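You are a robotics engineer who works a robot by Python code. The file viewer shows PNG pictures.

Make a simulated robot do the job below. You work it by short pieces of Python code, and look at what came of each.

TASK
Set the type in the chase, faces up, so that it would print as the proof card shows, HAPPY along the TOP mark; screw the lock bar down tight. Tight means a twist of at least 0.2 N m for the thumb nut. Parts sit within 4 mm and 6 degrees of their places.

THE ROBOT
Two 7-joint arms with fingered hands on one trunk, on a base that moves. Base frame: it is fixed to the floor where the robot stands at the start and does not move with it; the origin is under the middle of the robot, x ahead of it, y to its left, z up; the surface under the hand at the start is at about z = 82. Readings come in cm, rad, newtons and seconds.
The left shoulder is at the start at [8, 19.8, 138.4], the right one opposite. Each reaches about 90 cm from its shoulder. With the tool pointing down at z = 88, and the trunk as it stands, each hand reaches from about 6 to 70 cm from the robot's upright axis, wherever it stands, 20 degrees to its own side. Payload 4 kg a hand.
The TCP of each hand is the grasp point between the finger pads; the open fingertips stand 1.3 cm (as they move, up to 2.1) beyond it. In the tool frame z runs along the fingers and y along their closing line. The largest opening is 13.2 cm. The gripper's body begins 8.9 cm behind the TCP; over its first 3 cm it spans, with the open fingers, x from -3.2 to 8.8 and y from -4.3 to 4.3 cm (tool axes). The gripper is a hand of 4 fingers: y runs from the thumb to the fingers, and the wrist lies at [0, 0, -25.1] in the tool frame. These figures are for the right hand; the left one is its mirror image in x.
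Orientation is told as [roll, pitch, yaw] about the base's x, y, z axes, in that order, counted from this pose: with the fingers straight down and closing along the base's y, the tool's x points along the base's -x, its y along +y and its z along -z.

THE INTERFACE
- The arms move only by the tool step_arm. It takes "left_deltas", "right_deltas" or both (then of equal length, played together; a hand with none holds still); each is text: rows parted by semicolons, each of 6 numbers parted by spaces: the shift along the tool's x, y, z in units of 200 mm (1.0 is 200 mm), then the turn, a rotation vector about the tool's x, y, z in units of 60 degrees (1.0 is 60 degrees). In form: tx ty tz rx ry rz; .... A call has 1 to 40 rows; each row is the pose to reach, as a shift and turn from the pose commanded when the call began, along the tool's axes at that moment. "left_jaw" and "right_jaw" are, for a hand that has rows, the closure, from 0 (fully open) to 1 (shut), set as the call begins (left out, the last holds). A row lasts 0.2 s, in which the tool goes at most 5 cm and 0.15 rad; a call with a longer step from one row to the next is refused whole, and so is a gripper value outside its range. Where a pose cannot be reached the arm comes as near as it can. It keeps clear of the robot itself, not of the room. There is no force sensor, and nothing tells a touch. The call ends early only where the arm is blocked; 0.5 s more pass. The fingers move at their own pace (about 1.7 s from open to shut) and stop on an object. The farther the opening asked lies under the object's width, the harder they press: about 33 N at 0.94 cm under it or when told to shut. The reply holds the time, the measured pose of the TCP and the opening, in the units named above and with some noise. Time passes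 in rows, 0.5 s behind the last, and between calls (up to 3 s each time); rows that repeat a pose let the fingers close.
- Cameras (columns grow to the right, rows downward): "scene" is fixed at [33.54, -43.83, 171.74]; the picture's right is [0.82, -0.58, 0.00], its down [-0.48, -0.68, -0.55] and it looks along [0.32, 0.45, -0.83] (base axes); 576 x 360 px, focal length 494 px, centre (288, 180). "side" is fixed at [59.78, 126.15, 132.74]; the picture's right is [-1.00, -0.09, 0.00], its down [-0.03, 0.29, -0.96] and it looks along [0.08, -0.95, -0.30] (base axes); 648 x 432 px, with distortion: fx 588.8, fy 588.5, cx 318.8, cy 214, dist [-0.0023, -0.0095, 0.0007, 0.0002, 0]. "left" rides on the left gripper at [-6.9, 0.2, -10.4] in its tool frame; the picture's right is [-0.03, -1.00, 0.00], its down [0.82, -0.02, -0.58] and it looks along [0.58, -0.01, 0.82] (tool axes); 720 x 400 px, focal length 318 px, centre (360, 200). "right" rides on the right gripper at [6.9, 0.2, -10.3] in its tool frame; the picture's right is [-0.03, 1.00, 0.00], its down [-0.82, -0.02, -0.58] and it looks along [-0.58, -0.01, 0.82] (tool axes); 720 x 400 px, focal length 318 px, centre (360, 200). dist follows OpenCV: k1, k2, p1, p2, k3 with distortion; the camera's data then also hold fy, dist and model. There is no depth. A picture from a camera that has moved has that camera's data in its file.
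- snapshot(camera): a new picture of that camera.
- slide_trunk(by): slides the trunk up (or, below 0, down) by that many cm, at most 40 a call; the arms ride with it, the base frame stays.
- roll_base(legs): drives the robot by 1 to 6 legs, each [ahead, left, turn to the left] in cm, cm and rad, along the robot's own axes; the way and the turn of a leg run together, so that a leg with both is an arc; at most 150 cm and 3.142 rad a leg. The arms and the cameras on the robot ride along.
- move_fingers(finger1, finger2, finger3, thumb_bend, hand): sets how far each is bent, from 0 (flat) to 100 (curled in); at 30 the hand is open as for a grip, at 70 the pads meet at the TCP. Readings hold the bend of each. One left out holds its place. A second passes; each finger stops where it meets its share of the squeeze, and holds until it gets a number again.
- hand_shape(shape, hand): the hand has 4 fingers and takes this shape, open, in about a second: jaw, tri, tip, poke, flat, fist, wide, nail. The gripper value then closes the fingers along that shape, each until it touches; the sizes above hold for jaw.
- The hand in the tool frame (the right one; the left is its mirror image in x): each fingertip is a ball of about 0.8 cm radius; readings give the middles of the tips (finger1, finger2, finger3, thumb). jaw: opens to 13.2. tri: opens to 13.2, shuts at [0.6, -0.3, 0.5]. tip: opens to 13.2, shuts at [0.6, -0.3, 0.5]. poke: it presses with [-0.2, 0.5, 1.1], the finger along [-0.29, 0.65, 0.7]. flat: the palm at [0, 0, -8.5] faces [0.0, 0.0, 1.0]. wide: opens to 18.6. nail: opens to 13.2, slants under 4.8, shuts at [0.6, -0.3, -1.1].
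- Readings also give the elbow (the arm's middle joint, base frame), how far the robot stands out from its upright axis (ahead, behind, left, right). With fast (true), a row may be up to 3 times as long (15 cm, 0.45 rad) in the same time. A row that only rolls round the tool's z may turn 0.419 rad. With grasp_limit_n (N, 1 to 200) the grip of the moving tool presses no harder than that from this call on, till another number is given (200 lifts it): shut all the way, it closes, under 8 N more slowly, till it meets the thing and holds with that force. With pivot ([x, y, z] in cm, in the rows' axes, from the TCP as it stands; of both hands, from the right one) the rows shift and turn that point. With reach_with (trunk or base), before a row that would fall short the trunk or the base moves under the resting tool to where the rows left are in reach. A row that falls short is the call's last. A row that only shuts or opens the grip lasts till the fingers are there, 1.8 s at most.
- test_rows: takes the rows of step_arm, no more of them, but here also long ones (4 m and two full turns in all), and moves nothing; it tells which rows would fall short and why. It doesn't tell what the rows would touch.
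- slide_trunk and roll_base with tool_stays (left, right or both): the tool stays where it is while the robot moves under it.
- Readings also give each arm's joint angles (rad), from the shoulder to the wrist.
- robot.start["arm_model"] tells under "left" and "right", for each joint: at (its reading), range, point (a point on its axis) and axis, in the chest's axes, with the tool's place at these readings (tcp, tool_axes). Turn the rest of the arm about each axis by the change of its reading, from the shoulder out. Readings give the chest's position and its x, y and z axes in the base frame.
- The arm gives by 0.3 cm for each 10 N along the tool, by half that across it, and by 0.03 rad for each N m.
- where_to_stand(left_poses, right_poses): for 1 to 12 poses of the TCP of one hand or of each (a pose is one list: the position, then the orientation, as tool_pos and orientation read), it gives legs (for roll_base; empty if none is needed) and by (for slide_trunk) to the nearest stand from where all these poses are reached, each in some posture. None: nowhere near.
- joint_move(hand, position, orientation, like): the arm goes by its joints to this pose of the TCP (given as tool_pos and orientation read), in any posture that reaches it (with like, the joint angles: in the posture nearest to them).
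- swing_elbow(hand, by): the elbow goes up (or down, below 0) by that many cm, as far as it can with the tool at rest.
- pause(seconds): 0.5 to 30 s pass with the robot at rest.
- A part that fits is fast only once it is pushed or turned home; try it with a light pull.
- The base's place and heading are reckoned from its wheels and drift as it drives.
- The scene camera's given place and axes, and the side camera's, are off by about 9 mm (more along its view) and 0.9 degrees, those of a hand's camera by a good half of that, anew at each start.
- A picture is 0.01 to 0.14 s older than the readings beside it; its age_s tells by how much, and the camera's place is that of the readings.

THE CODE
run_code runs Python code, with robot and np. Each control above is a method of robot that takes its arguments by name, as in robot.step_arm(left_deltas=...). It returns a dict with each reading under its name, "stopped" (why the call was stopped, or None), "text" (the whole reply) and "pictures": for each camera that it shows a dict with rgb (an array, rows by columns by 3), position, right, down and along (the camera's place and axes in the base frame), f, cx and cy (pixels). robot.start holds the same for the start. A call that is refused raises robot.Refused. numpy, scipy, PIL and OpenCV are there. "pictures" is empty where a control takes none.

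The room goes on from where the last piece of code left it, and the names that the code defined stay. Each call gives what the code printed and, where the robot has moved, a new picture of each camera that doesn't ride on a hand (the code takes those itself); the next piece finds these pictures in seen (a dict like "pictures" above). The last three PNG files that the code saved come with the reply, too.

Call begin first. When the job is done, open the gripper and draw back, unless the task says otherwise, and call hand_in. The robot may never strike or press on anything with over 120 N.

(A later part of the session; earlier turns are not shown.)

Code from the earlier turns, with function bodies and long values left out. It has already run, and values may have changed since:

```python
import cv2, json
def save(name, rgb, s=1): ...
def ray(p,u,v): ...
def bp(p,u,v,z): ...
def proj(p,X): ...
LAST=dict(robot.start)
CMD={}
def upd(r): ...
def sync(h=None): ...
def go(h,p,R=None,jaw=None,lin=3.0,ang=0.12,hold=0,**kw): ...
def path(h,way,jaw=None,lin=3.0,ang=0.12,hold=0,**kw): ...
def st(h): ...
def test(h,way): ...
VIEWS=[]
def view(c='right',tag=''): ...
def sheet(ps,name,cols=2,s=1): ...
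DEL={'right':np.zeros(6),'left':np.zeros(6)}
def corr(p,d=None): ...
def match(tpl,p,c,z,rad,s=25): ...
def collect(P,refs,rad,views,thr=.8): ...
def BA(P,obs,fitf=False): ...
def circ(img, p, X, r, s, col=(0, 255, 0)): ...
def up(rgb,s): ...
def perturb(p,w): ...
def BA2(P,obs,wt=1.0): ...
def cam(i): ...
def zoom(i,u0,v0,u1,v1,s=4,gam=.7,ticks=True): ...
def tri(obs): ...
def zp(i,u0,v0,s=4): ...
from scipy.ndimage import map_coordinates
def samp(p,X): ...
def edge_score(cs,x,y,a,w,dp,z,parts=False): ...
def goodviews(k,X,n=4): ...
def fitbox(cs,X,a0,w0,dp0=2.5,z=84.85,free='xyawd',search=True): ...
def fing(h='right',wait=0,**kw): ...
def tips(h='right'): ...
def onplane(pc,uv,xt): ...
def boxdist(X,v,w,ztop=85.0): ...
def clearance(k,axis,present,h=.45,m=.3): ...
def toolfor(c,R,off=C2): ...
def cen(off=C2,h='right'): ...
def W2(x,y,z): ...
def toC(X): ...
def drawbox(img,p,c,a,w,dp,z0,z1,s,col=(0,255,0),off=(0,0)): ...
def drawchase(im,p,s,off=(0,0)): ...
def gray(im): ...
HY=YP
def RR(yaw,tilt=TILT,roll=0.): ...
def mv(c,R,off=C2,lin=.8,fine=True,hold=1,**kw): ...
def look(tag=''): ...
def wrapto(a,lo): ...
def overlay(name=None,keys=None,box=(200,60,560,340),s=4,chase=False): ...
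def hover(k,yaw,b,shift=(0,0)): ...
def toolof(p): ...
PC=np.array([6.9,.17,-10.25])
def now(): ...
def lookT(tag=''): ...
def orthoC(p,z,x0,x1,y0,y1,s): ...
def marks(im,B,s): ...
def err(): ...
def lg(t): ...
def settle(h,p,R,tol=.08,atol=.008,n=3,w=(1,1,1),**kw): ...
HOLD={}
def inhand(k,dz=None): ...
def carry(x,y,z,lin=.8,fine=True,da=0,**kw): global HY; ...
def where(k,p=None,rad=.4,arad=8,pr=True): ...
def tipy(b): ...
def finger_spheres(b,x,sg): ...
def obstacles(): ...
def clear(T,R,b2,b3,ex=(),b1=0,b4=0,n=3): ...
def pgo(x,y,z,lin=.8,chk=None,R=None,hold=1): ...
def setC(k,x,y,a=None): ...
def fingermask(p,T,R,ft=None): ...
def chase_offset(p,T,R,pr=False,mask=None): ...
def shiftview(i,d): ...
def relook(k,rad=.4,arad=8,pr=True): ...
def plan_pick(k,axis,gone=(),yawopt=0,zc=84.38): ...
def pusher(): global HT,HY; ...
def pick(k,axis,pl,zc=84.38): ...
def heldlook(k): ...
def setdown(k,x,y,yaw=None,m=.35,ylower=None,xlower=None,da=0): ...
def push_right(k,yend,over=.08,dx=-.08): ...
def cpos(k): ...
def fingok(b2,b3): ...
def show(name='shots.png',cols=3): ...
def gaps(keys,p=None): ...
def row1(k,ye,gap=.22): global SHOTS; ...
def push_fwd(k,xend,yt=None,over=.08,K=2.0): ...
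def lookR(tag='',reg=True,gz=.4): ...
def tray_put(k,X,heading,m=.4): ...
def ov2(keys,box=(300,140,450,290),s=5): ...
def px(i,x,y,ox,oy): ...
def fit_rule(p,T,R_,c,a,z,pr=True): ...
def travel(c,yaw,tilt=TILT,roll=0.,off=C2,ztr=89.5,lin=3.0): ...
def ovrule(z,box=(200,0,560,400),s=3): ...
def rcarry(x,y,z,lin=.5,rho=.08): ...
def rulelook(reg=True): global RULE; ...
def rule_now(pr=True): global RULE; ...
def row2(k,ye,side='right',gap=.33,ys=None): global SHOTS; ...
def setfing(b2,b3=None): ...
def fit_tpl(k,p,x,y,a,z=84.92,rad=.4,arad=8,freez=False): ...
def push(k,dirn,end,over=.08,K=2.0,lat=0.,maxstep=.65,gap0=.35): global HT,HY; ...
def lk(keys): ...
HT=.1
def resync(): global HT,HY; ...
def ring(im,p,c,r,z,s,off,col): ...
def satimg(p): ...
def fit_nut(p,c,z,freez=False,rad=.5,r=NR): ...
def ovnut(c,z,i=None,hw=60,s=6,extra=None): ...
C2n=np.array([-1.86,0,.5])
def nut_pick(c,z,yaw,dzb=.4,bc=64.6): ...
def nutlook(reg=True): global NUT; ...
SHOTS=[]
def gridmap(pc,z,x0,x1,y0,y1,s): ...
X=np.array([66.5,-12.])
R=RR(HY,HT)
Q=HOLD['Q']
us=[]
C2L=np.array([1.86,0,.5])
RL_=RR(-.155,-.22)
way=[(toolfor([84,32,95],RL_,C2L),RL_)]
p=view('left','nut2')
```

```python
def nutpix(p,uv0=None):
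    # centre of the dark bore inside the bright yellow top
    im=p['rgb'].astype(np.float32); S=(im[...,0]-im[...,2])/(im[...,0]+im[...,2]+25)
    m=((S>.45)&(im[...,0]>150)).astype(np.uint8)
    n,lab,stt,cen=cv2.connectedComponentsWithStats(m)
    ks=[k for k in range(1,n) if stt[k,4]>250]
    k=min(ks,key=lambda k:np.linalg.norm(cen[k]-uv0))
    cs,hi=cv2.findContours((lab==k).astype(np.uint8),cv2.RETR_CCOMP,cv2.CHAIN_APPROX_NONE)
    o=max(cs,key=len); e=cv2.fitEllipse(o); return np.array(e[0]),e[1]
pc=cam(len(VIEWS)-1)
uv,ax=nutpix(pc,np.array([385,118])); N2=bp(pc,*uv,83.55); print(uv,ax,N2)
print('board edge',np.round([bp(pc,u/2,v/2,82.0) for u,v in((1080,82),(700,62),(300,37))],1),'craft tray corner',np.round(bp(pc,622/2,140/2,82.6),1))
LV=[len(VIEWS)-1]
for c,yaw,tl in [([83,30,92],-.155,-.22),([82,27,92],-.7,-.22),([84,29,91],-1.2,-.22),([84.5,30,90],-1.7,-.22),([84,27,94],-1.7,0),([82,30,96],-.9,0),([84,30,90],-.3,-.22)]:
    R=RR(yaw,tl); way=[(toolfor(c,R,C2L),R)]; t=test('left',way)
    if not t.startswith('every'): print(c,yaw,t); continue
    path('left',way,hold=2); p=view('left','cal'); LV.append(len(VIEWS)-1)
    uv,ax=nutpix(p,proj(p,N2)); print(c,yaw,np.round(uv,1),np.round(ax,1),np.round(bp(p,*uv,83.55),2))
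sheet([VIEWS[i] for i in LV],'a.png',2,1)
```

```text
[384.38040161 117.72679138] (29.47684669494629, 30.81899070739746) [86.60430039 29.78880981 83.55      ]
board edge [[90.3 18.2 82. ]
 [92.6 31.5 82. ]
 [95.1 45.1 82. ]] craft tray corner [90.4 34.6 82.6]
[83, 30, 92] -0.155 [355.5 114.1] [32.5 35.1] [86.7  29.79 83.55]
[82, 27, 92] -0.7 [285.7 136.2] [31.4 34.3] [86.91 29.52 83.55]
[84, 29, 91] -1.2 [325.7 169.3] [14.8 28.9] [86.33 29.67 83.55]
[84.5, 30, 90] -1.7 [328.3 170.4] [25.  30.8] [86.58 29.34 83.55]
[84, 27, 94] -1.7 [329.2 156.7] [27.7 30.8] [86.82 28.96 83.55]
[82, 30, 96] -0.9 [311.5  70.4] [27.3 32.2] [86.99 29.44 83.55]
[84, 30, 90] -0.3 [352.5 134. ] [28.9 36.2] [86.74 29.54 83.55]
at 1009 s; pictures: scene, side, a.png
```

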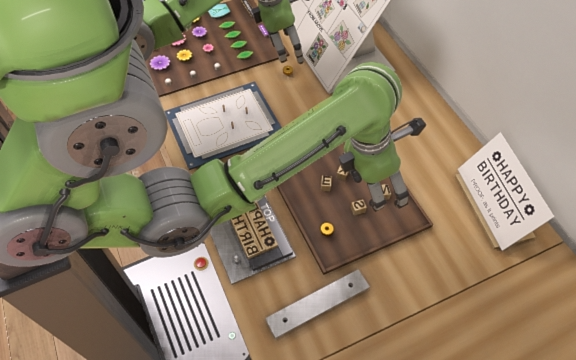

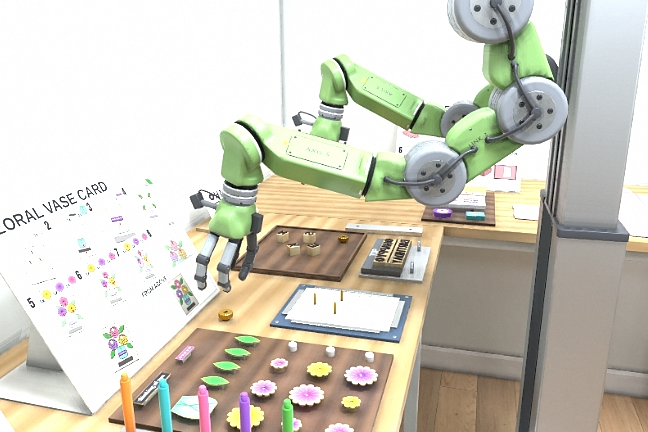

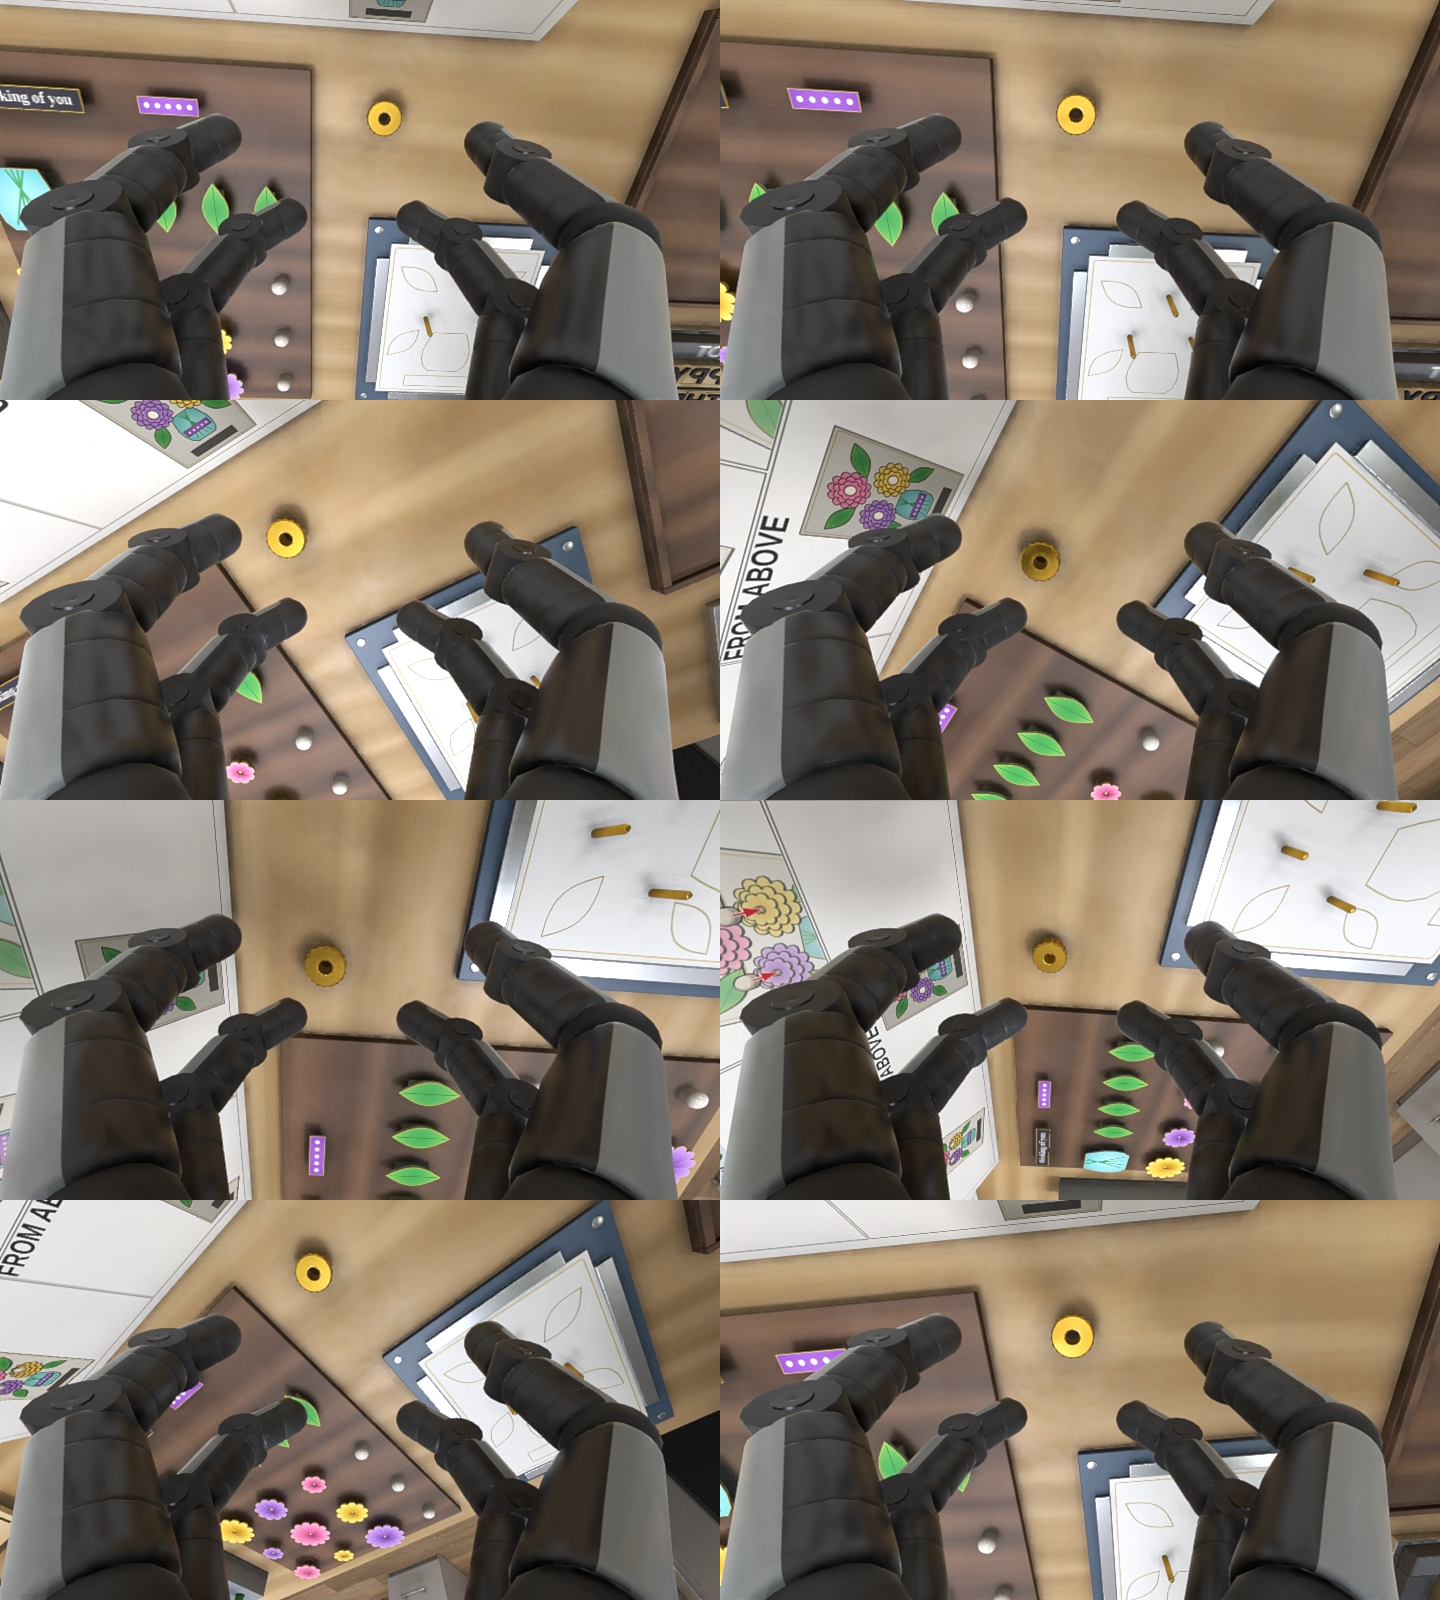

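```python
from scipy.optimize import least_squares
def bore(p,uv0,hw=14):
    u0,v0=np.round(uv0).astype(int); im=p['rgb'][v0-hw:v0+hw+1,u0-hw:u0+hw+1].astype(np.float32); g=im[...,0]+im[...,1]
    g=cv2.GaussianBlur(g,(0,0),.7); th=(g.min()+np.median(g))/2; m=(g<th).astype(np.uint8)
    n,lab,stt,cen=cv2.connectedComponentsWithStats(m); k=min([k for k in range(1,n) if stt[k,4]>20],key=lambda k:np.linalg.norm(cen[k]-hw))
    return cen[k]+[u0-hw,v0-hw]
man=[(384.5,118.5),(355.5,115),(286,139),(319.5,162),(325.5,167.5),(329,158),(313.5,74),(352.5,137)]
obs=[bore(VIEWS[i],np.array(m)) for i,m in zip(LV,man)]; print(np.round(obs,1))
# fingertip outlines from the pixelwise brightest of all views
mx=np.max([VIEWS[i]['rgb'].astype(float).sum(2) for i in LV],0); md=np.median([VIEWS[i]['rgb'].astype(float).sum(2) for i in LV],0)
TL=np.array([[-1.8,4.9,.5],[1.8,2.7,.5],[1.8,-2.7,.5],[-1.8,-4.95,.55]])
MCL=np.array([[-.03,-1,0],[.82,-.02,-.58],[.58,-.01,.82]]).T; U_,_,V_=np.linalg.svd(MCL); MCL=U_@V_; PCL=np.array([-6.9,.2,-10.4])
tc=dict(position=PCL,right=MCL[:,0],down=MCL[:,1],along=MCL[:,2],f=318,cx=360,cy=200,cam='left'); tc['f']=VIEWS[-1]['f']; tc['cx']=VIEWS[-1]['cx']; tc['cy']=VIEWS[-1]['cy']
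print(np.round(proj(tc,TL),1))
im=up(VIEWS[LV[3]]['rgb'],3).copy()
for t in TL:
    c=proj(tc,t); r=.8*318/np.linalg.norm(t-PCL); cv2.circle(im,tuple(np.round((c+.5)*3).astype(int)),int(r*3),(0,255,0),1)
save('a.png',im[250:800,500:1650])
# check nominal mount against the readings
for i in LV[:3]:
    p=VIEWS[i]; T,R=p['tool']; print(np.round(R.T@(p['position']-T),2),np.round(R.T@p['right'],3),np.round(R.T@p['along'],3))
```

```text
[[384.  118.5]
 [355.6 114.8]
 [285.3 138.9]
 [319.7 162. ]
 [325.1 166.9]
 [329.4 158. ]
 [313.2  73.5]
 [351.9 136.9]]
[[230.2 139.7]
 [298.1 217.2]
 [421.2 219.8]
 [493.8 145.6]]
[ -6.93   0.21 -10.12] [-0.025 -1.    -0.   ] [ 0.578 -0.015  0.816]
[ -6.96   0.17 -10.15] [-0.025 -1.     0.001] [ 0.578 -0.014  0.816]
[ -6.93   0.25 -10.05] [-0.025 -1.     0.001] [ 0.577 -0.014  0.816]
at 1009 s; pictures: a.png
```

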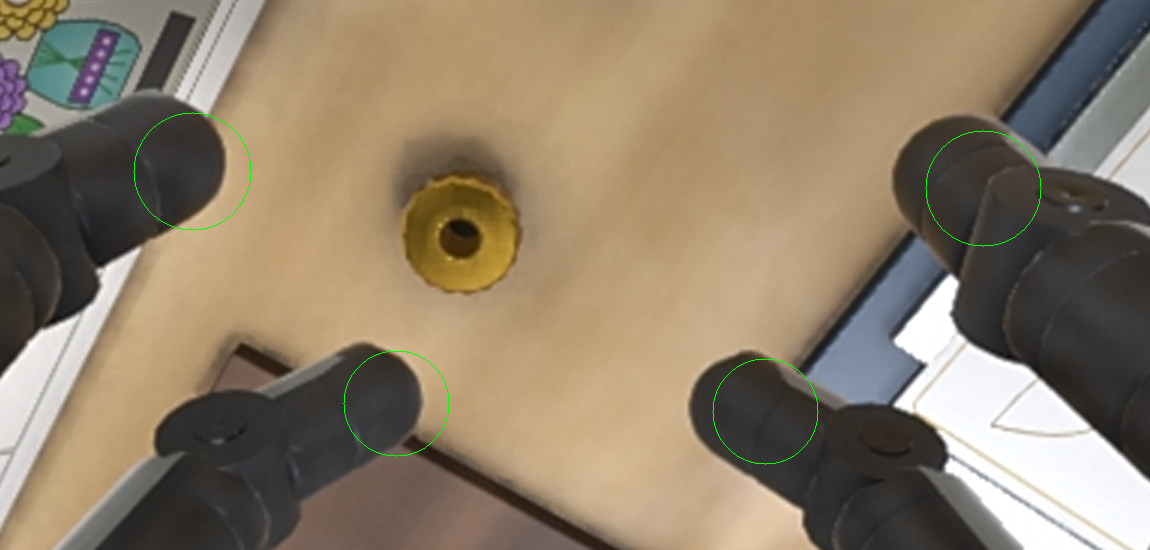

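```python
print(PC)
print(np.round([VIEWS[i]['tool'][1].T@(VIEWS[i]['position']-VIEWS[i]['tool'][0]) for i in LV],2))
print(np.round([VIEWS[i]['tool'][1].T@(VIEWS[i]['position']-VIEWS[i]['tool'][0]) for i in LV],2).mean(0))
g=cv2.GaussianBlur(VIEWS[LV[3]]['rgb'].astype(np.float32),(0,0),.5); G=g[...,0]
cs0=[(221.5,137),(289,215.5),(413.5,218),(483,142)]; arcs=[(-10,60),(-10,60),(120,190),(150,200)]
EP=[]
for j,(c,(a0,a1)) in enumerate(zip(cs0,arcs)):
    for a in np.radians(np.linspace(a0,a1,9)):
        rs=np.arange(12,26,.1); xs=c[0]+rs*np.cos(a); ys=c[1]+rs*np.sin(a); v=map_coordinates(G,[ys,xs],order=1); k=np.argmax(np.gradient(v))
        if v[-1]-v[0]>60: EP.append((j,xs[k],ys[k]))
PCL=np.round([VIEWS[i]['tool'][1].T@(VIEWS[i]['position']-VIEWS[i]['tool'][0]) for i in LV],2).mean(0); tc['position']=PCL
def res(u):
    d=u[:6]; X=np.array([u[6],u[7],83.55]); r=[]
    for i,o in zip(LV,obs): r+=list((proj(corr(VIEWS[i],d),X)-o)/2.0)
    t=corr(tc,d)
    for j,x,y in EP:
        o,dd=ray(t,x,y); dd=dd/np.linalg.norm(dd); w=TL[j]-o; r.append((np.linalg.norm(w-dd*(w@dd))-.8)/.12)
    r+=list(d[:3]/.35)+list(d[3:]/.006); return np.array(r)
s=least_squares(res,np.r_[np.zeros(6),86.6,29.6]); print(np.round(s.x,4)); print(np.round(s.fun,1))
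DEL['left']=s.x[:6]; N2=np.array([*s.x[6:],83.55])
```

```text
[  6.9    0.17 -10.25]
[[ -6.93   0.21 -10.12]
 [ -6.96   0.17 -10.15]
 [ -6.93   0.25 -10.05]
 [ -6.96   0.31 -10.19]
 [ -6.98   0.29 -10.27]
 [ -6.92   0.34 -10.13]
 [ -7.     0.24 -10.19]
 [ -6.98   0.05 -10.07]]
[ -6.9575    0.2325  -10.14625]
[ 0.3385  0.2928  0.0708  0.0028  0.004   0.0013 86.3257 29.3969]
[ 0.1 -0.5  0.   0.3  0.6 -0.4  0.4 -0.   0.2  0.   0.7  0.1  0.1 -0.4
 -1.2 -0.6  0.2  0.3  0.1  0.1  0.1 -0.1 -0.2 -0.2 -0.3 -0.1 -0.2 -0.2
 -0.2 -0.3 -0.2 -0.1 -0.2 -0.3 -0.2 -0.1 -0.2 -0.2 -0.2 -0.3 -0.1 -0.1
  0.   0.  -0.   0.2  0.1  0.2  0.1  1.   0.8  0.2  0.5  0.7  0.2]
at 1009 s; pictures: none, as the robot has not moved
```

```python
fing('left',finger1=50,thumb_bend=50,wait=.5); print(tips('left'))
RL_=RR(-.18,-.27)
def lookL(c,z,rad=.5):
    p=view('left','nut2'); Mx=np.array([p['right'],p['down'],p['along']]).T; U_,_,V_=np.linalg.svd(Mx); R_=U_@V_@MCL.T; T=p['position']-R_@PCL
    u,s=fit_nut(cam(len(VIEWS)-1),c,z,rad=rad); return np.array([*u,z]),s,T,R_
go('left',toolfor([85.8,29.4,89],RL_,C2L),RL_,hold=1,grasp_limit_n=15)
go('left',toolfor([*N2[:2],85.4],RL_,C2L),RL_,lin=.8,hold=2)
u,s,T,R_=lookL(N2,83.55); print(u,s,'pinch centre',np.round(T+R_@C2L,2)); 
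save('a.png',VIEWS[-1]['rgb'],2); save('b.png',ovnut(u,83.55)); save('c.png',up(view('side')['rgb'],5)[1100:1800,700:1700])
```

```text
[[-1.79  4.15  0.52]
 [ 1.79  2.69  0.52]
 [ 1.84 -2.73  0.5 ]
 [-1.78 -4.06  0.53]]
[86.30263483 29.29064689 83.55      ] 0.16645731031894684 pinch centre [86.48 29.23 85.33]
at 1013 s; pictures: scene, side, a.png, b.png, c.png
```

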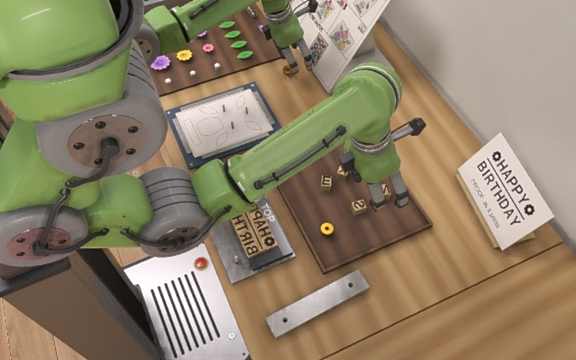

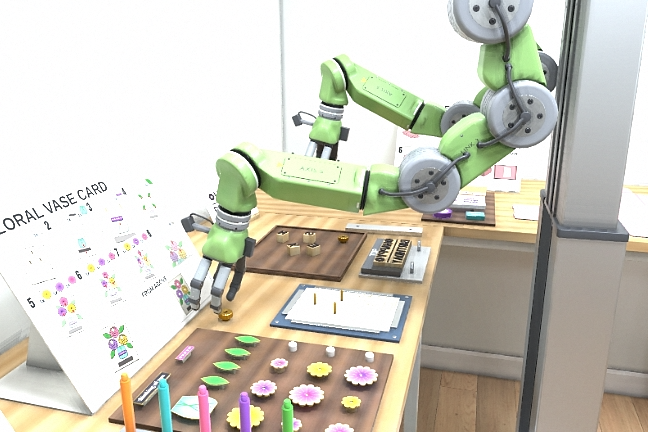

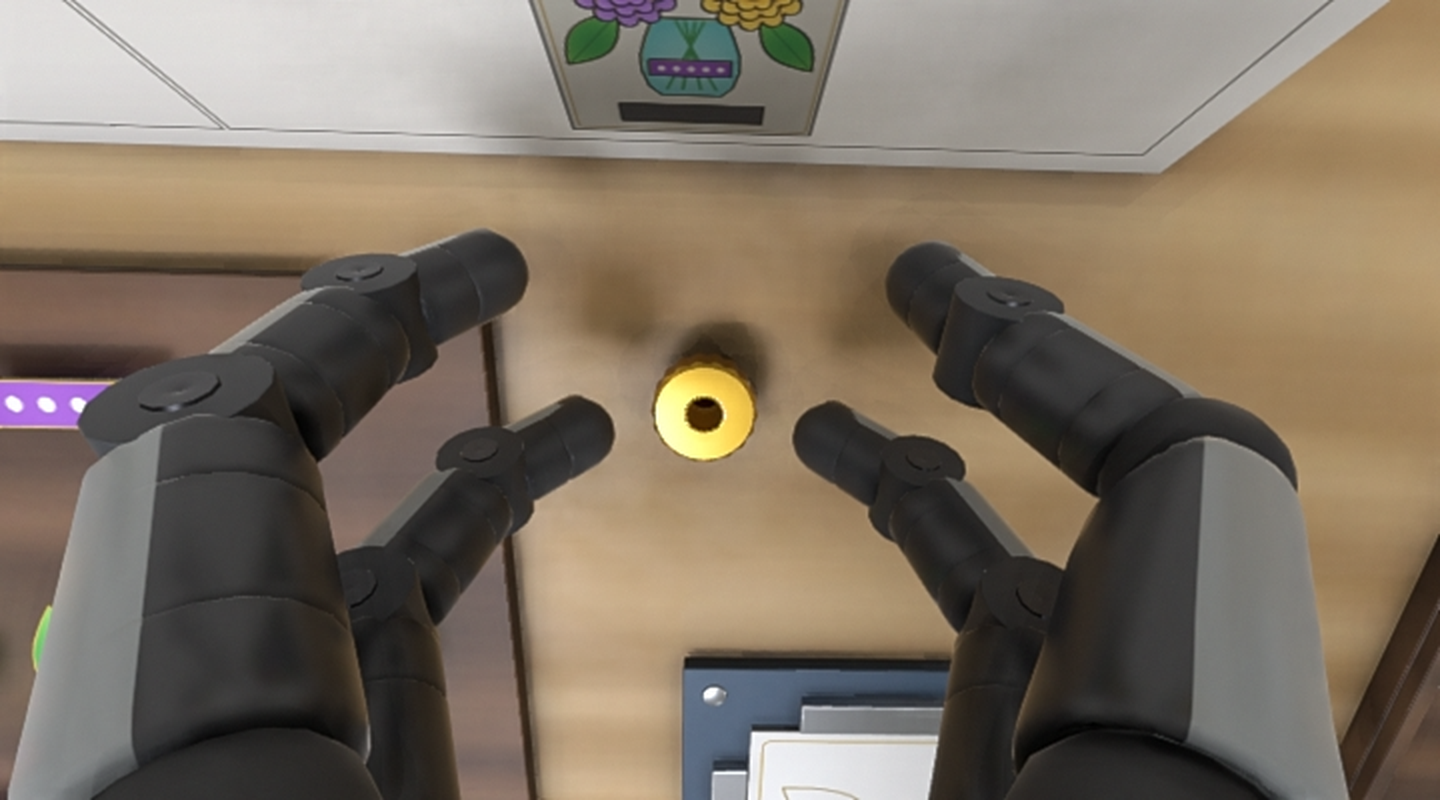

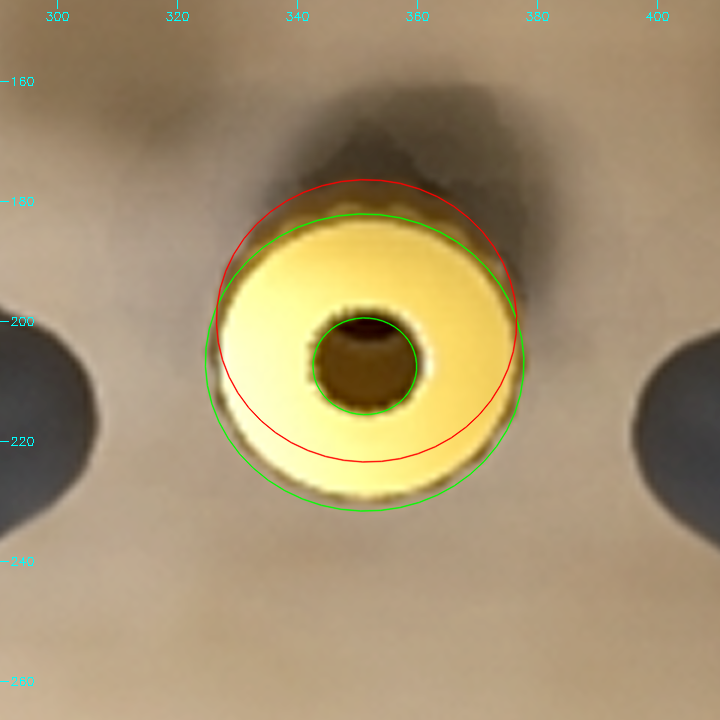

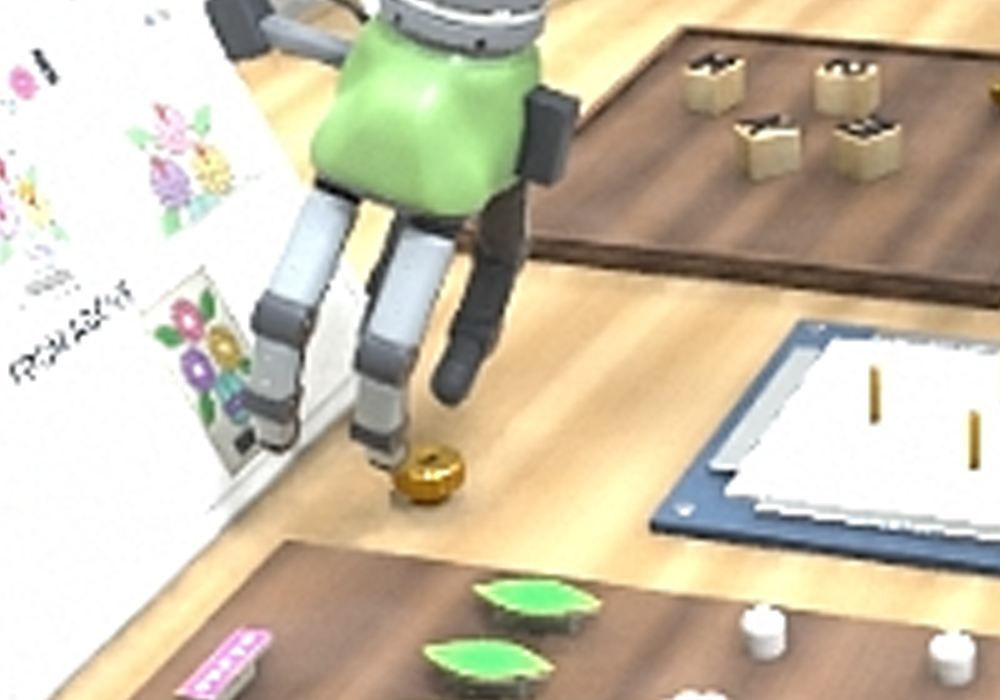

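```python
d=u-(T+R_@C2L); d[0]+=.03
go('left',CMD['left'][0]+[d[0],d[1],83.2-85.37],RL_,lin=.5,hold=2)
u,s,T,R_=lookL(N2,83.55); e=T+R_@C2L-u; print(u,s,'err',np.round(e,2))
if abs(e[:2]).max()>.13:
    go('left',CMD['left'][0]-[e[0],e[1],0],RL_,lin=.5,hold=2); u,s,T,R_=lookL(N2,83.55); e=T+R_@C2L-u; print(u,s,'err',np.round(e,2))
SHOTS.clear(); SHOTS.append(ovnut(u,83.55,hw=70,s=4))
fing('left',finger2=64.6,finger3=64.6,wait=.7); print(tips('left'))
u,s,T,R_=lookL(u,83.55); QL=R_.T@(u-T); print('Q',np.round(QL,2)); SHOTS.append(ovnut(u,83.55,hw=70,s=4))
go('left',CMD['left'][0]+[-.5,0,4],RL_,lin=.6,hold=1)
X=CMD['left'][0]+RL_@QL; u,s,T,R_=lookL(X,X[2]); print('Q',np.round(R_.T@(u-T),2),s); SHOTS.append(ovnut(u,X[2],hw=70,s=4)); show()
```

```text
[86.23543344 29.33503404 83.55      ] 0.1915678083896637 err [ 0.02  0.04 -0.27]
[[-1.79  4.15  0.52]
 [ 1.83  1.8   0.67]
 [ 1.8  -1.85  0.55]
 [-1.78 -4.06  0.53]]
Q [ 1.81 -0.    0.27]
Q [ 1.81 -0.01  0.27] 0.20171232521533966
at 1018 s; pictures: scene, side, shots.png
```

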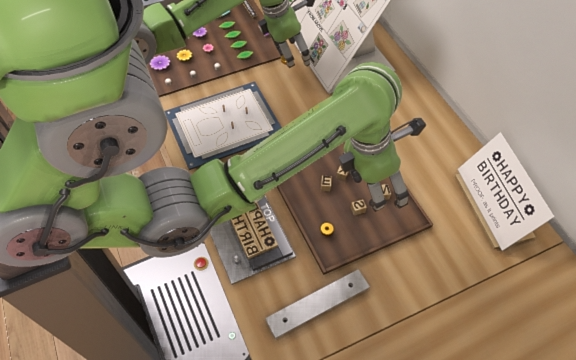

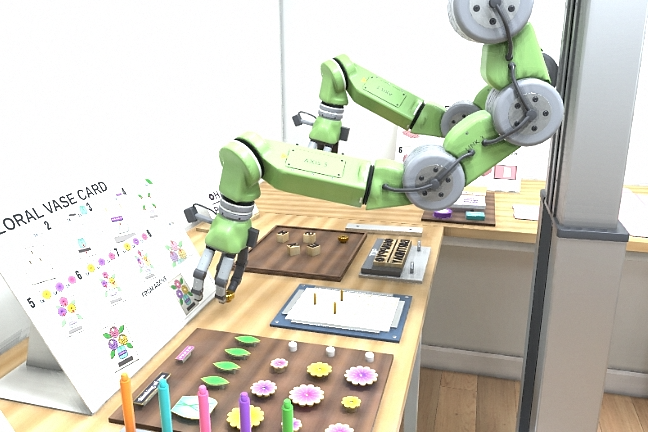

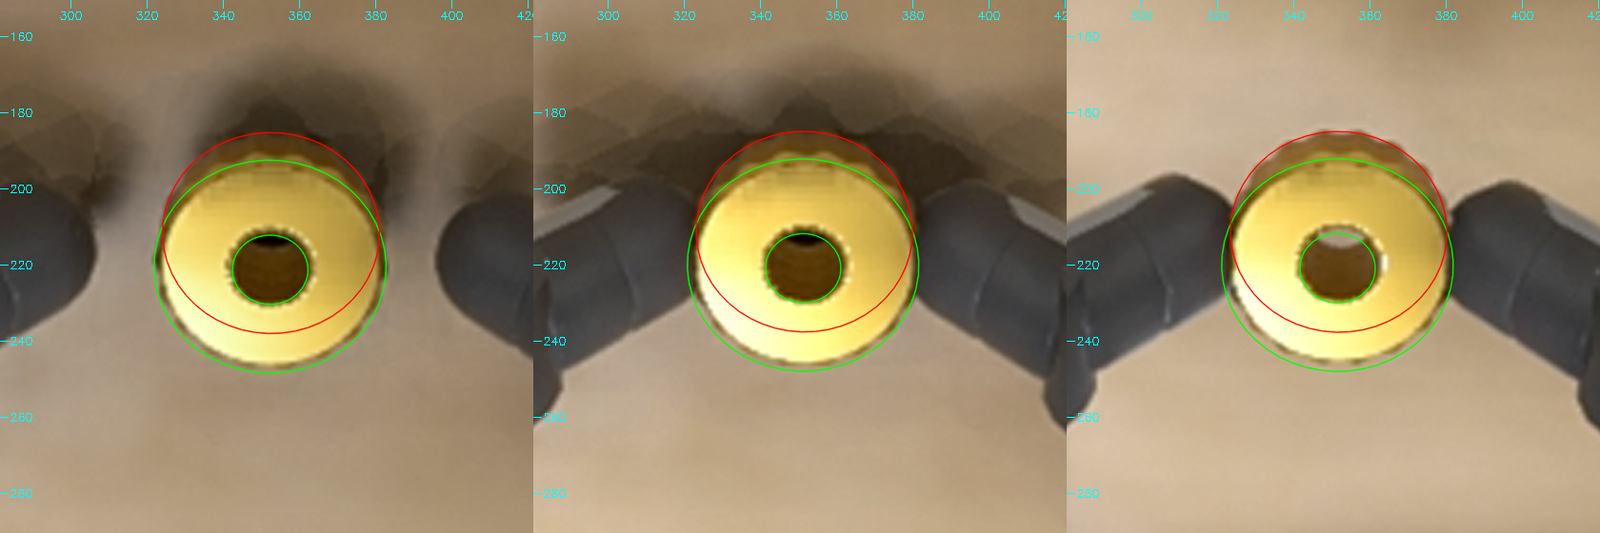

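```python
i=[k for k,v in enumerate(VIEWS) if v['tag']=='held nut'][-4]; pc=cam(i); print(np.round(VIEWS[i]['tool'][0],1))
print('rim',np.round([bp(pc,u/2,v/2,83.2) for u,v in((518,0),(568,440),(700,530),(1150,522))],1))
for X in([70,5.5],[71,5.5],[72,6],[83,3]):
    R=RR(-.18+np.pi,.27); R2=RR(2.96,.22)
    print(X,clear(toolfor([*X,83.95],R,C2n),R,58,58,b1=50,b4=50,n=1),clear(toolfor([*X,83.9],R2,C2n),R2,58,58,b1=45,b4=45,n=1),test('left',[(toolfor([80,20,91],RL_,QL),RL_),(toolfor([*X,91],RL_,QL),RL_),(toolfor([*X,84.25],RL_,QL),RL_)])[:200])
R=RR(HY,HT); print(test('right',[(toolfor([78,-28,104],R),R)])[:200])
```

```text
[73.7  3.4 90. ]
rim [[82.   7.3 83.2]
 [70.3  9.6 83.2]
 [66.2  6.3 83.2]
 [63.5 -8.4 83.2]]
[70, 5.5] [(1.53, 'E')] [(0.94, 'E')] every row is in reach
left fingertips at the last pose, as now bent (base frame): [[74.4, 8.9, 85.0], [70.6, 7.3, 83.9], [69.9, 3.6, 83.9], [72.9, 0.8, 84.9]]
[71, 5.5] [(1.19, 'E')] [(0.55, 'E')] every row is in reach
left fingertips at the last pose, as now bent (base frame): [[75.4, 8.9, 85.0], [71.6, 7.3, 83.9], [70.9, 3.6, 83.9], [73.9, 0.9, 84.9]]
[72, 6] [(1.54, 'E')] [(1.07, 'E')] every row is in reach
left fingertips at the last pose, as now bent (base frame): [[76.4, 9.4, 85.0], [72.6, 7.8, 83.9], [71.9, 4.1, 83.9], [74.9, 1.4, 84.9]]
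[83, 3] [(1.99, 'K')] [(2.04, 'K')] every row is in reach
left fingertips at the last pose, as now bent (base frame): [[87.4, 6.4, 84.9], [83.6, 4.8, 83.9], [82.9, 1.1, 83.9], [85.9, -1.6, 84.9]]
every row is in reach
right fingertips at the last pose, as now bent (base frame): [[80.4, -33.5, 104.8], [77.3, -30.7, 104.0], [78.4, -25.2, 103.9], [82.2, -23.8, 104.8]]
at 1018 s; pictures: scene, side
```

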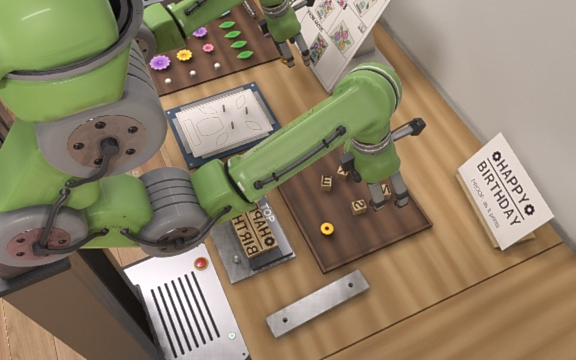

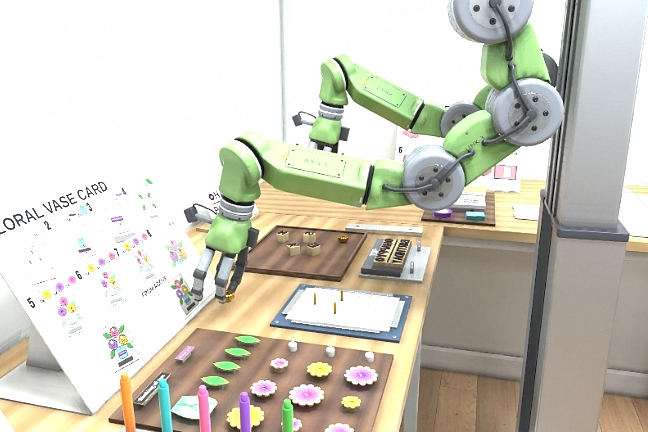

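```python
travel([78,-28,104],HY,HT,ztr=98)
X=np.array([69.4,5.2])
path('left',[(toolfor([83,27,91],RL_,QL),RL_),(toolfor([*X,91],RL_,QL),RL_)],lin=2,hold=1); st('left')
go('left',toolfor([*X,86],RL_,QL),RL_,lin=1,hold=2); st('left')
Y=CMD['left'][0]+RL_@QL; u,s,T,R_=lookL(Y,Y[2]); print(u,'Q',np.round(R_.T@(u-T),2),s); save('a.png',VIEWS[-1]['rgb'],2)
```

```text
left pos [71.19, 4.81, 91.67] ori [0.001, -0.266, -0.181] w 6.76 cmd [71.05  4.9  91.75] [ 0.   -0.27 -0.18] q [-0.714, -0.679, 1.323, 1.18, 0.478, -1.974, 2.878] elbow [44.9, 29.27, 111.83] t 1024.4
left pos [71.09, 4.89, 86.69] ori [0.002, -0.265, -0.181] w 6.76 cmd [71.05  4.9  86.75] [ 0.   -0.27 -0.18] q [-0.712, -0.637, 1.204, 1.138, 0.396, -1.806, 2.813] elbow [44.78, 29.57, 110.72] t 1026.6
[69.58197392  5.0798609  86.        ] Q [ 1.74 -0.06  0.25] 0.26224803924560547
at 1027 s; pictures: scene, side, a.png
```

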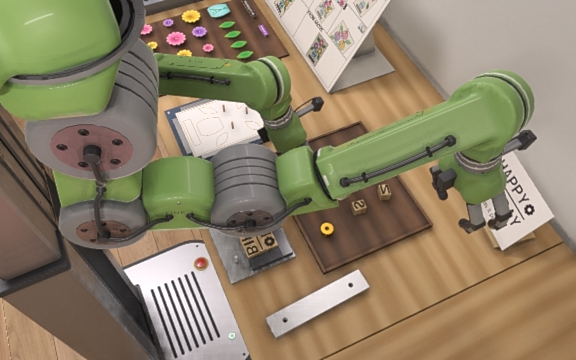

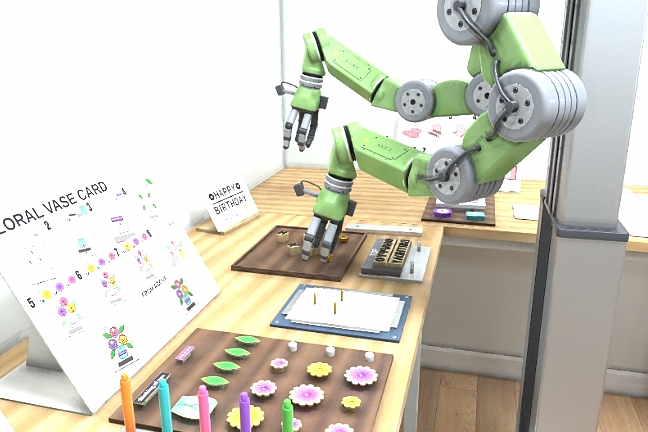

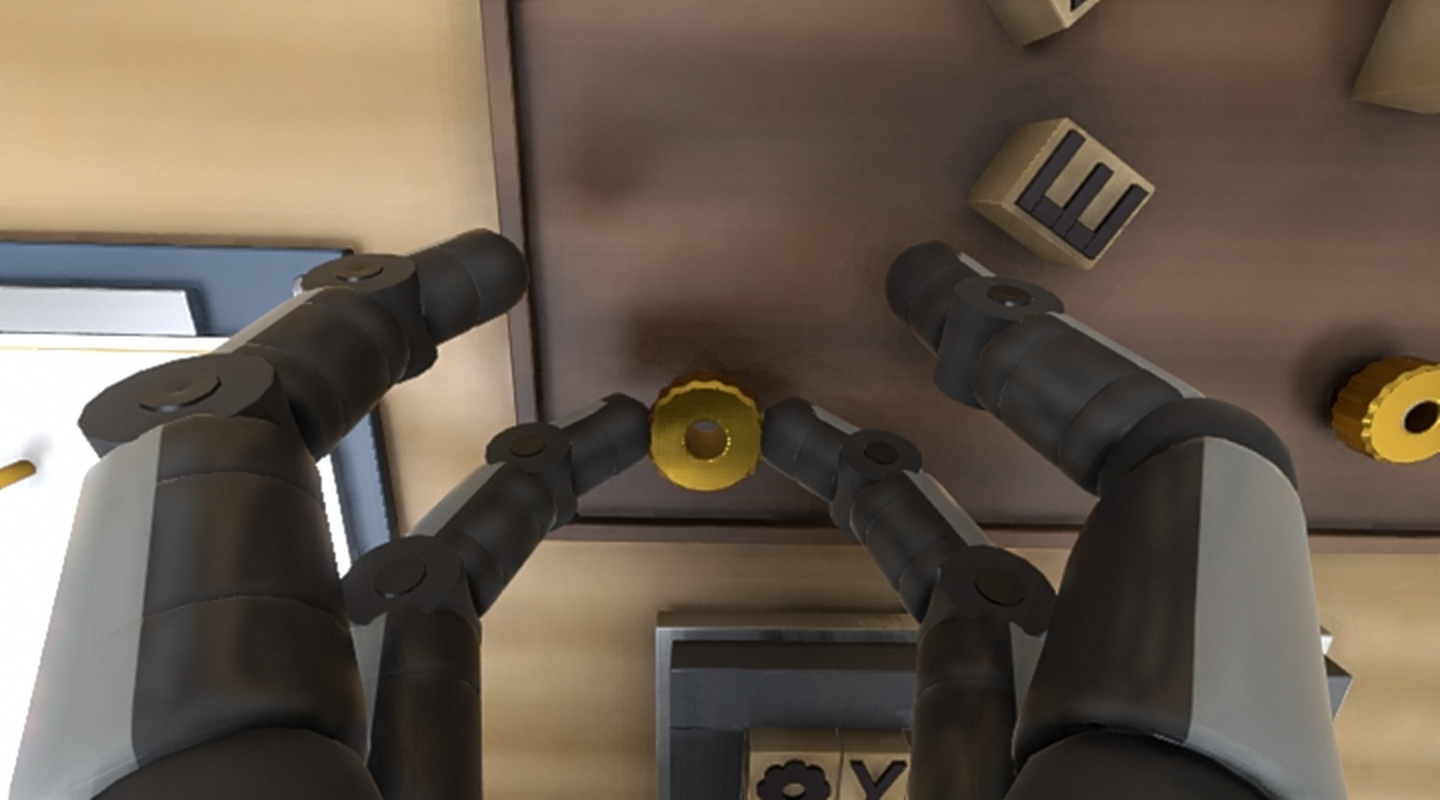

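```python
go('left',toolfor([*X,84.25],RL_,QL),RL_,lin=.3,hold=2)
fing('left',finger2=58.5,finger3=58.5,wait=.7); print(tips('left')); SHOTS.clear(); us=[]
for dz in(0,2,4):
    if dz: go('left',CMD['left'][0]+[0,0,dz],RL_,lin=.8,hold=1)
    u,s,T,R_=lookL(X,84.25); us.append(u); print(np.round(u,2),s); SHOTS.append(ovnut(u,84.25,hw=70,s=4))
N2=np.mean(us,0); show()
R0=RR(-.155,-.05)
way=[(np.array([74,10,98.]),RL_),(np.array([78,42,106.]),R0)]; print(test('left',way)[:100]); path('left',way,hold=1); st('left')
```

```text
[[-1.79  4.15  0.52]
 [ 1.81  2.81  0.5 ]
 [ 1.8  -2.89  0.45]
 [-1.78 -4.06  0.53]]
[69.42  5.01 84.25] 0.2987428903579712
[69.51  5.11 84.25] 0.2904526889324188
[69.51  5.12 84.25] 0.2700091302394867
left hand would fall short: row 2 (row 2: the arm would meet the robot's body; short by 13.1 cm and 
STOPPED None [('left hand out of reach, approached as far as the arm can', "row 12 (row 12: the arm would meet the robot's body; short by 1.8 cm and 0.017 rad)")]
Traceback (most recent call last):
  File "code96", line 8, in <module>
    way=[(np.array([74,10,98.]),RL_),(np.array([78,42,106.]),R0)]; print(test('left',way)[:100]); path('left',way,hold=1); st('left')
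                                                                                                  ~~~~^^^^^^^^^^^^^^^^^^^
  File "code4", line 47, in path
    return play(h,poses,jaw,**kw)
  File "code5", line 15, in play
    print('STOPPED',r['stopped'],bad); sync(h); raise RuntimeError('stopped: '+str(r['stopped'])+str(bad))
                                                ^^^^^^^^^^^^^^^^^^^^^^^^^^^^^^^^^^^^^^^^^^^^^^^^^^^^^^^^^^
RuntimeError: stopped: None[('left hand out of reach, approached as far as the arm can', "row 12 (row 12: the arm would meet the robot's body; short by 1.8 cm and 0.017 rad)")]
at 1035 s; pictures: scene, side, shots.png
```

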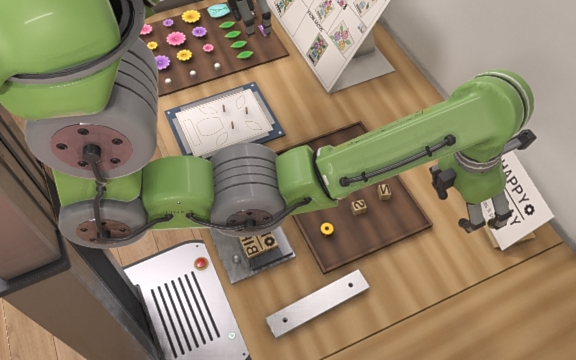

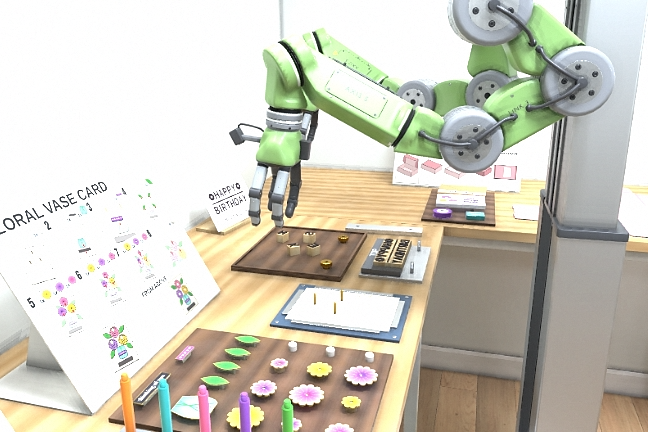

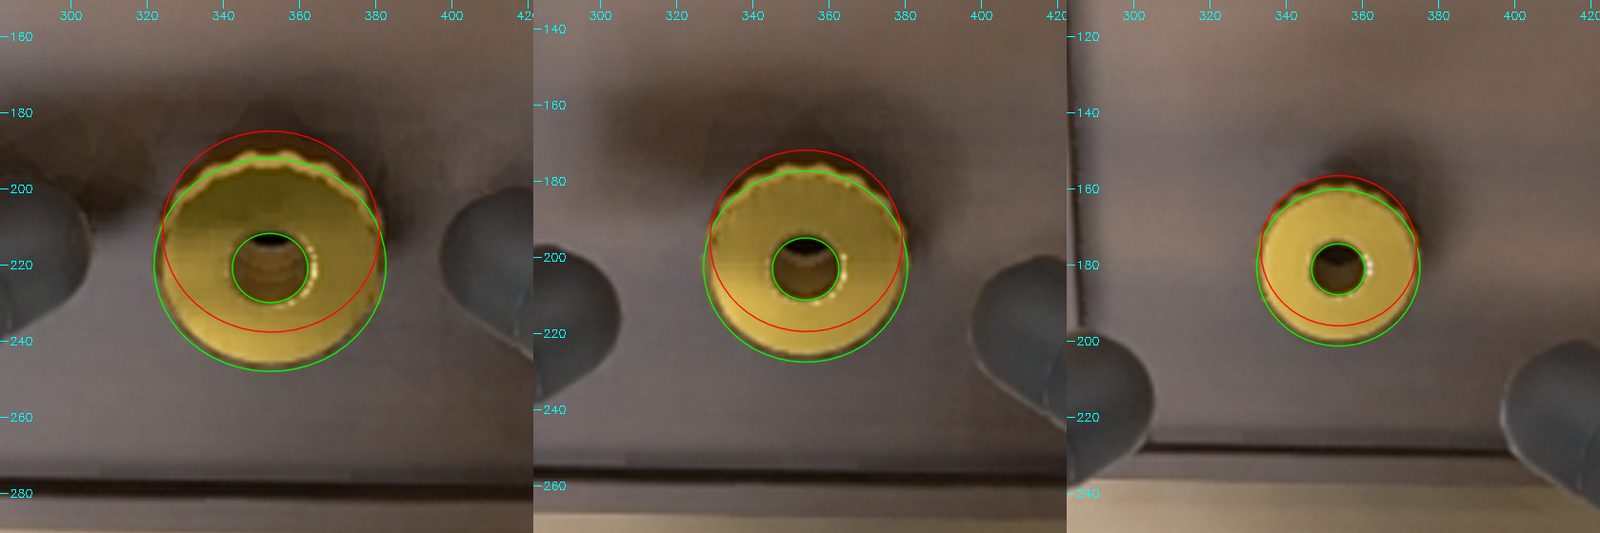

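```python
st('left')
for tgt in ([86,40,104],[85,38,103],[84,36,102]):
    way=[(np.array([84,33,102.]),R0),(np.array(tgt,float),R0)]; t=test('left',way); print(t[:100])
    if t.startswith('every'): path('left',way,hold=1); break
st('left')
r=upd(robot.roll_base(legs=[[-16,0,0],[0,0,-.14]])); print(r['stopped'],LAST['robot x, y, heading'],LAST['chest position'])
upd(robot.pause(seconds=1)); sync(); resync(); st('right'); st('left')
```

```text
left pos [76.73, 29.48, 103.01] ori [-0.005, -0.132, -0.162] w 6.75 cmd [ 76.73  29.48 103.01] [-0.005 -0.132 -0.162] q [0.12, -0.887, 1.681, 1.276, 1.021, -2.519, 2.45] elbow [44.55, 30.98, 116.28] t 1035.1
every row is in reach
left fingertips at the last pose, as now bent (base frame): [[86.0, 45.5, 102.
STOPPED stopped in row 1 (left hand): the arm was blocked (arm near the robot's body); the commanded pose is now the measured one []
Traceback (most recent call last):
  File "code97", line 4, in <module>
    if t.startswith('every'): path('left',way,hold=1); break
                              ~~~~^^^^^^^^^^^^^^^^^^^
  File "code4", line 47, in path
    return play(h,poses,jaw,**kw)
  File "code5", line 15, in play
    print('STOPPED',r['stopped'],bad); sync(h); raise RuntimeError('stopped: '+str(r['stopped'])+str(bad))
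                                                ^^^^^^^^^^^^^^^^^^^^^^^^^^^^^^^^^^^^^^^^^^^^^^^^^^^^^^^^^^
RuntimeError: stopped: stopped in row 1 (left hand): the arm was blocked (arm near the robot's body); the commanded pose is now the measured one[]
at 1036 s; pictures: scene, side
```

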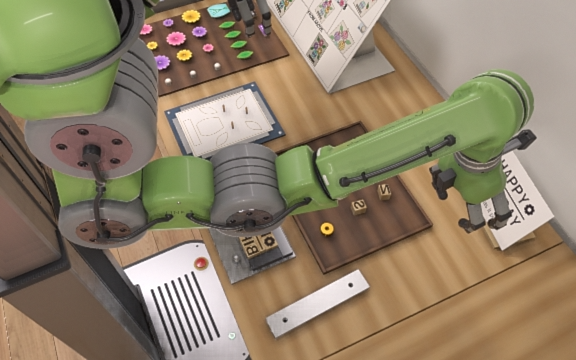

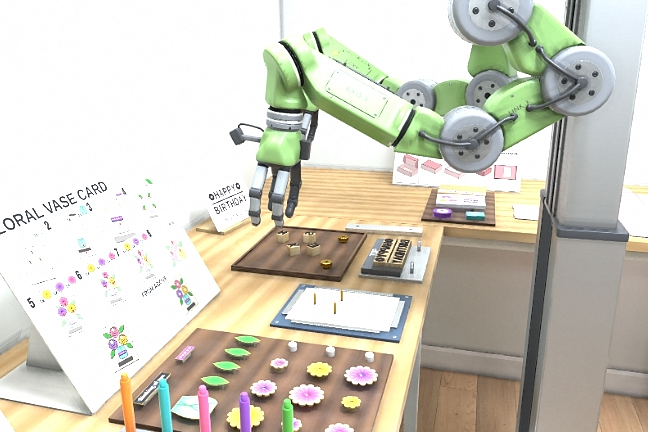

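```python
st('left'); T,R=CMD['left']
go('left',T+[3,-4,-1],R,lin=2); st('left')
go('left',[86,28,102],R0,lin=2); st('left')
go('left',[85,36,102],R0,lin=2,hold=1); st('left')
```

```text
left pos [76.72, 29.45, 103.0] ori [-0.005, -0.132, -0.162] w 6.75 cmd [ 76.72  29.45 103.  ] [-0.005 -0.132 -0.162] q [0.119, -0.887, 1.681, 1.276, 1.019, -2.517, 2.45] elbow [44.55, 30.98, 116.28] t 1036.0
left pos [80.14, 25.84, 101.73] ori [-0.003, -0.131, -0.162] w 6.75 cmd [ 79.72  25.45 102.  ] [-0.005 -0.132 -0.162] q [0.017, -0.695, 1.632, 1.096, 0.949, -2.447, 2.492] elbow [48.04, 30.24, 116.26] t 1037.1
left pos [86.09, 29.38, 101.41] ori [-0.012, -0.002, 0.0] w 6.75 cmd [ 86.  28. 102.] [0. 0. 0.] q [0.122, -0.269, 1.573, 0.63, 1.002, -2.505, 2.595] elbow [55.94, 30.35, 119.3] t 1038.4
left pos [83.82, 37.18, 101.53] ori [-0.012, -0.004, -0.002] w 6.75 cmd [ 85.  36. 102.] [-0.  0. -0.] q [0.314, -0.365, 1.625, 0.688, 1.025, -2.532, 2.424] elbow [54.05, 32.92, 118.76] t 1040.0
at 1040 s; pictures: scene, side
```

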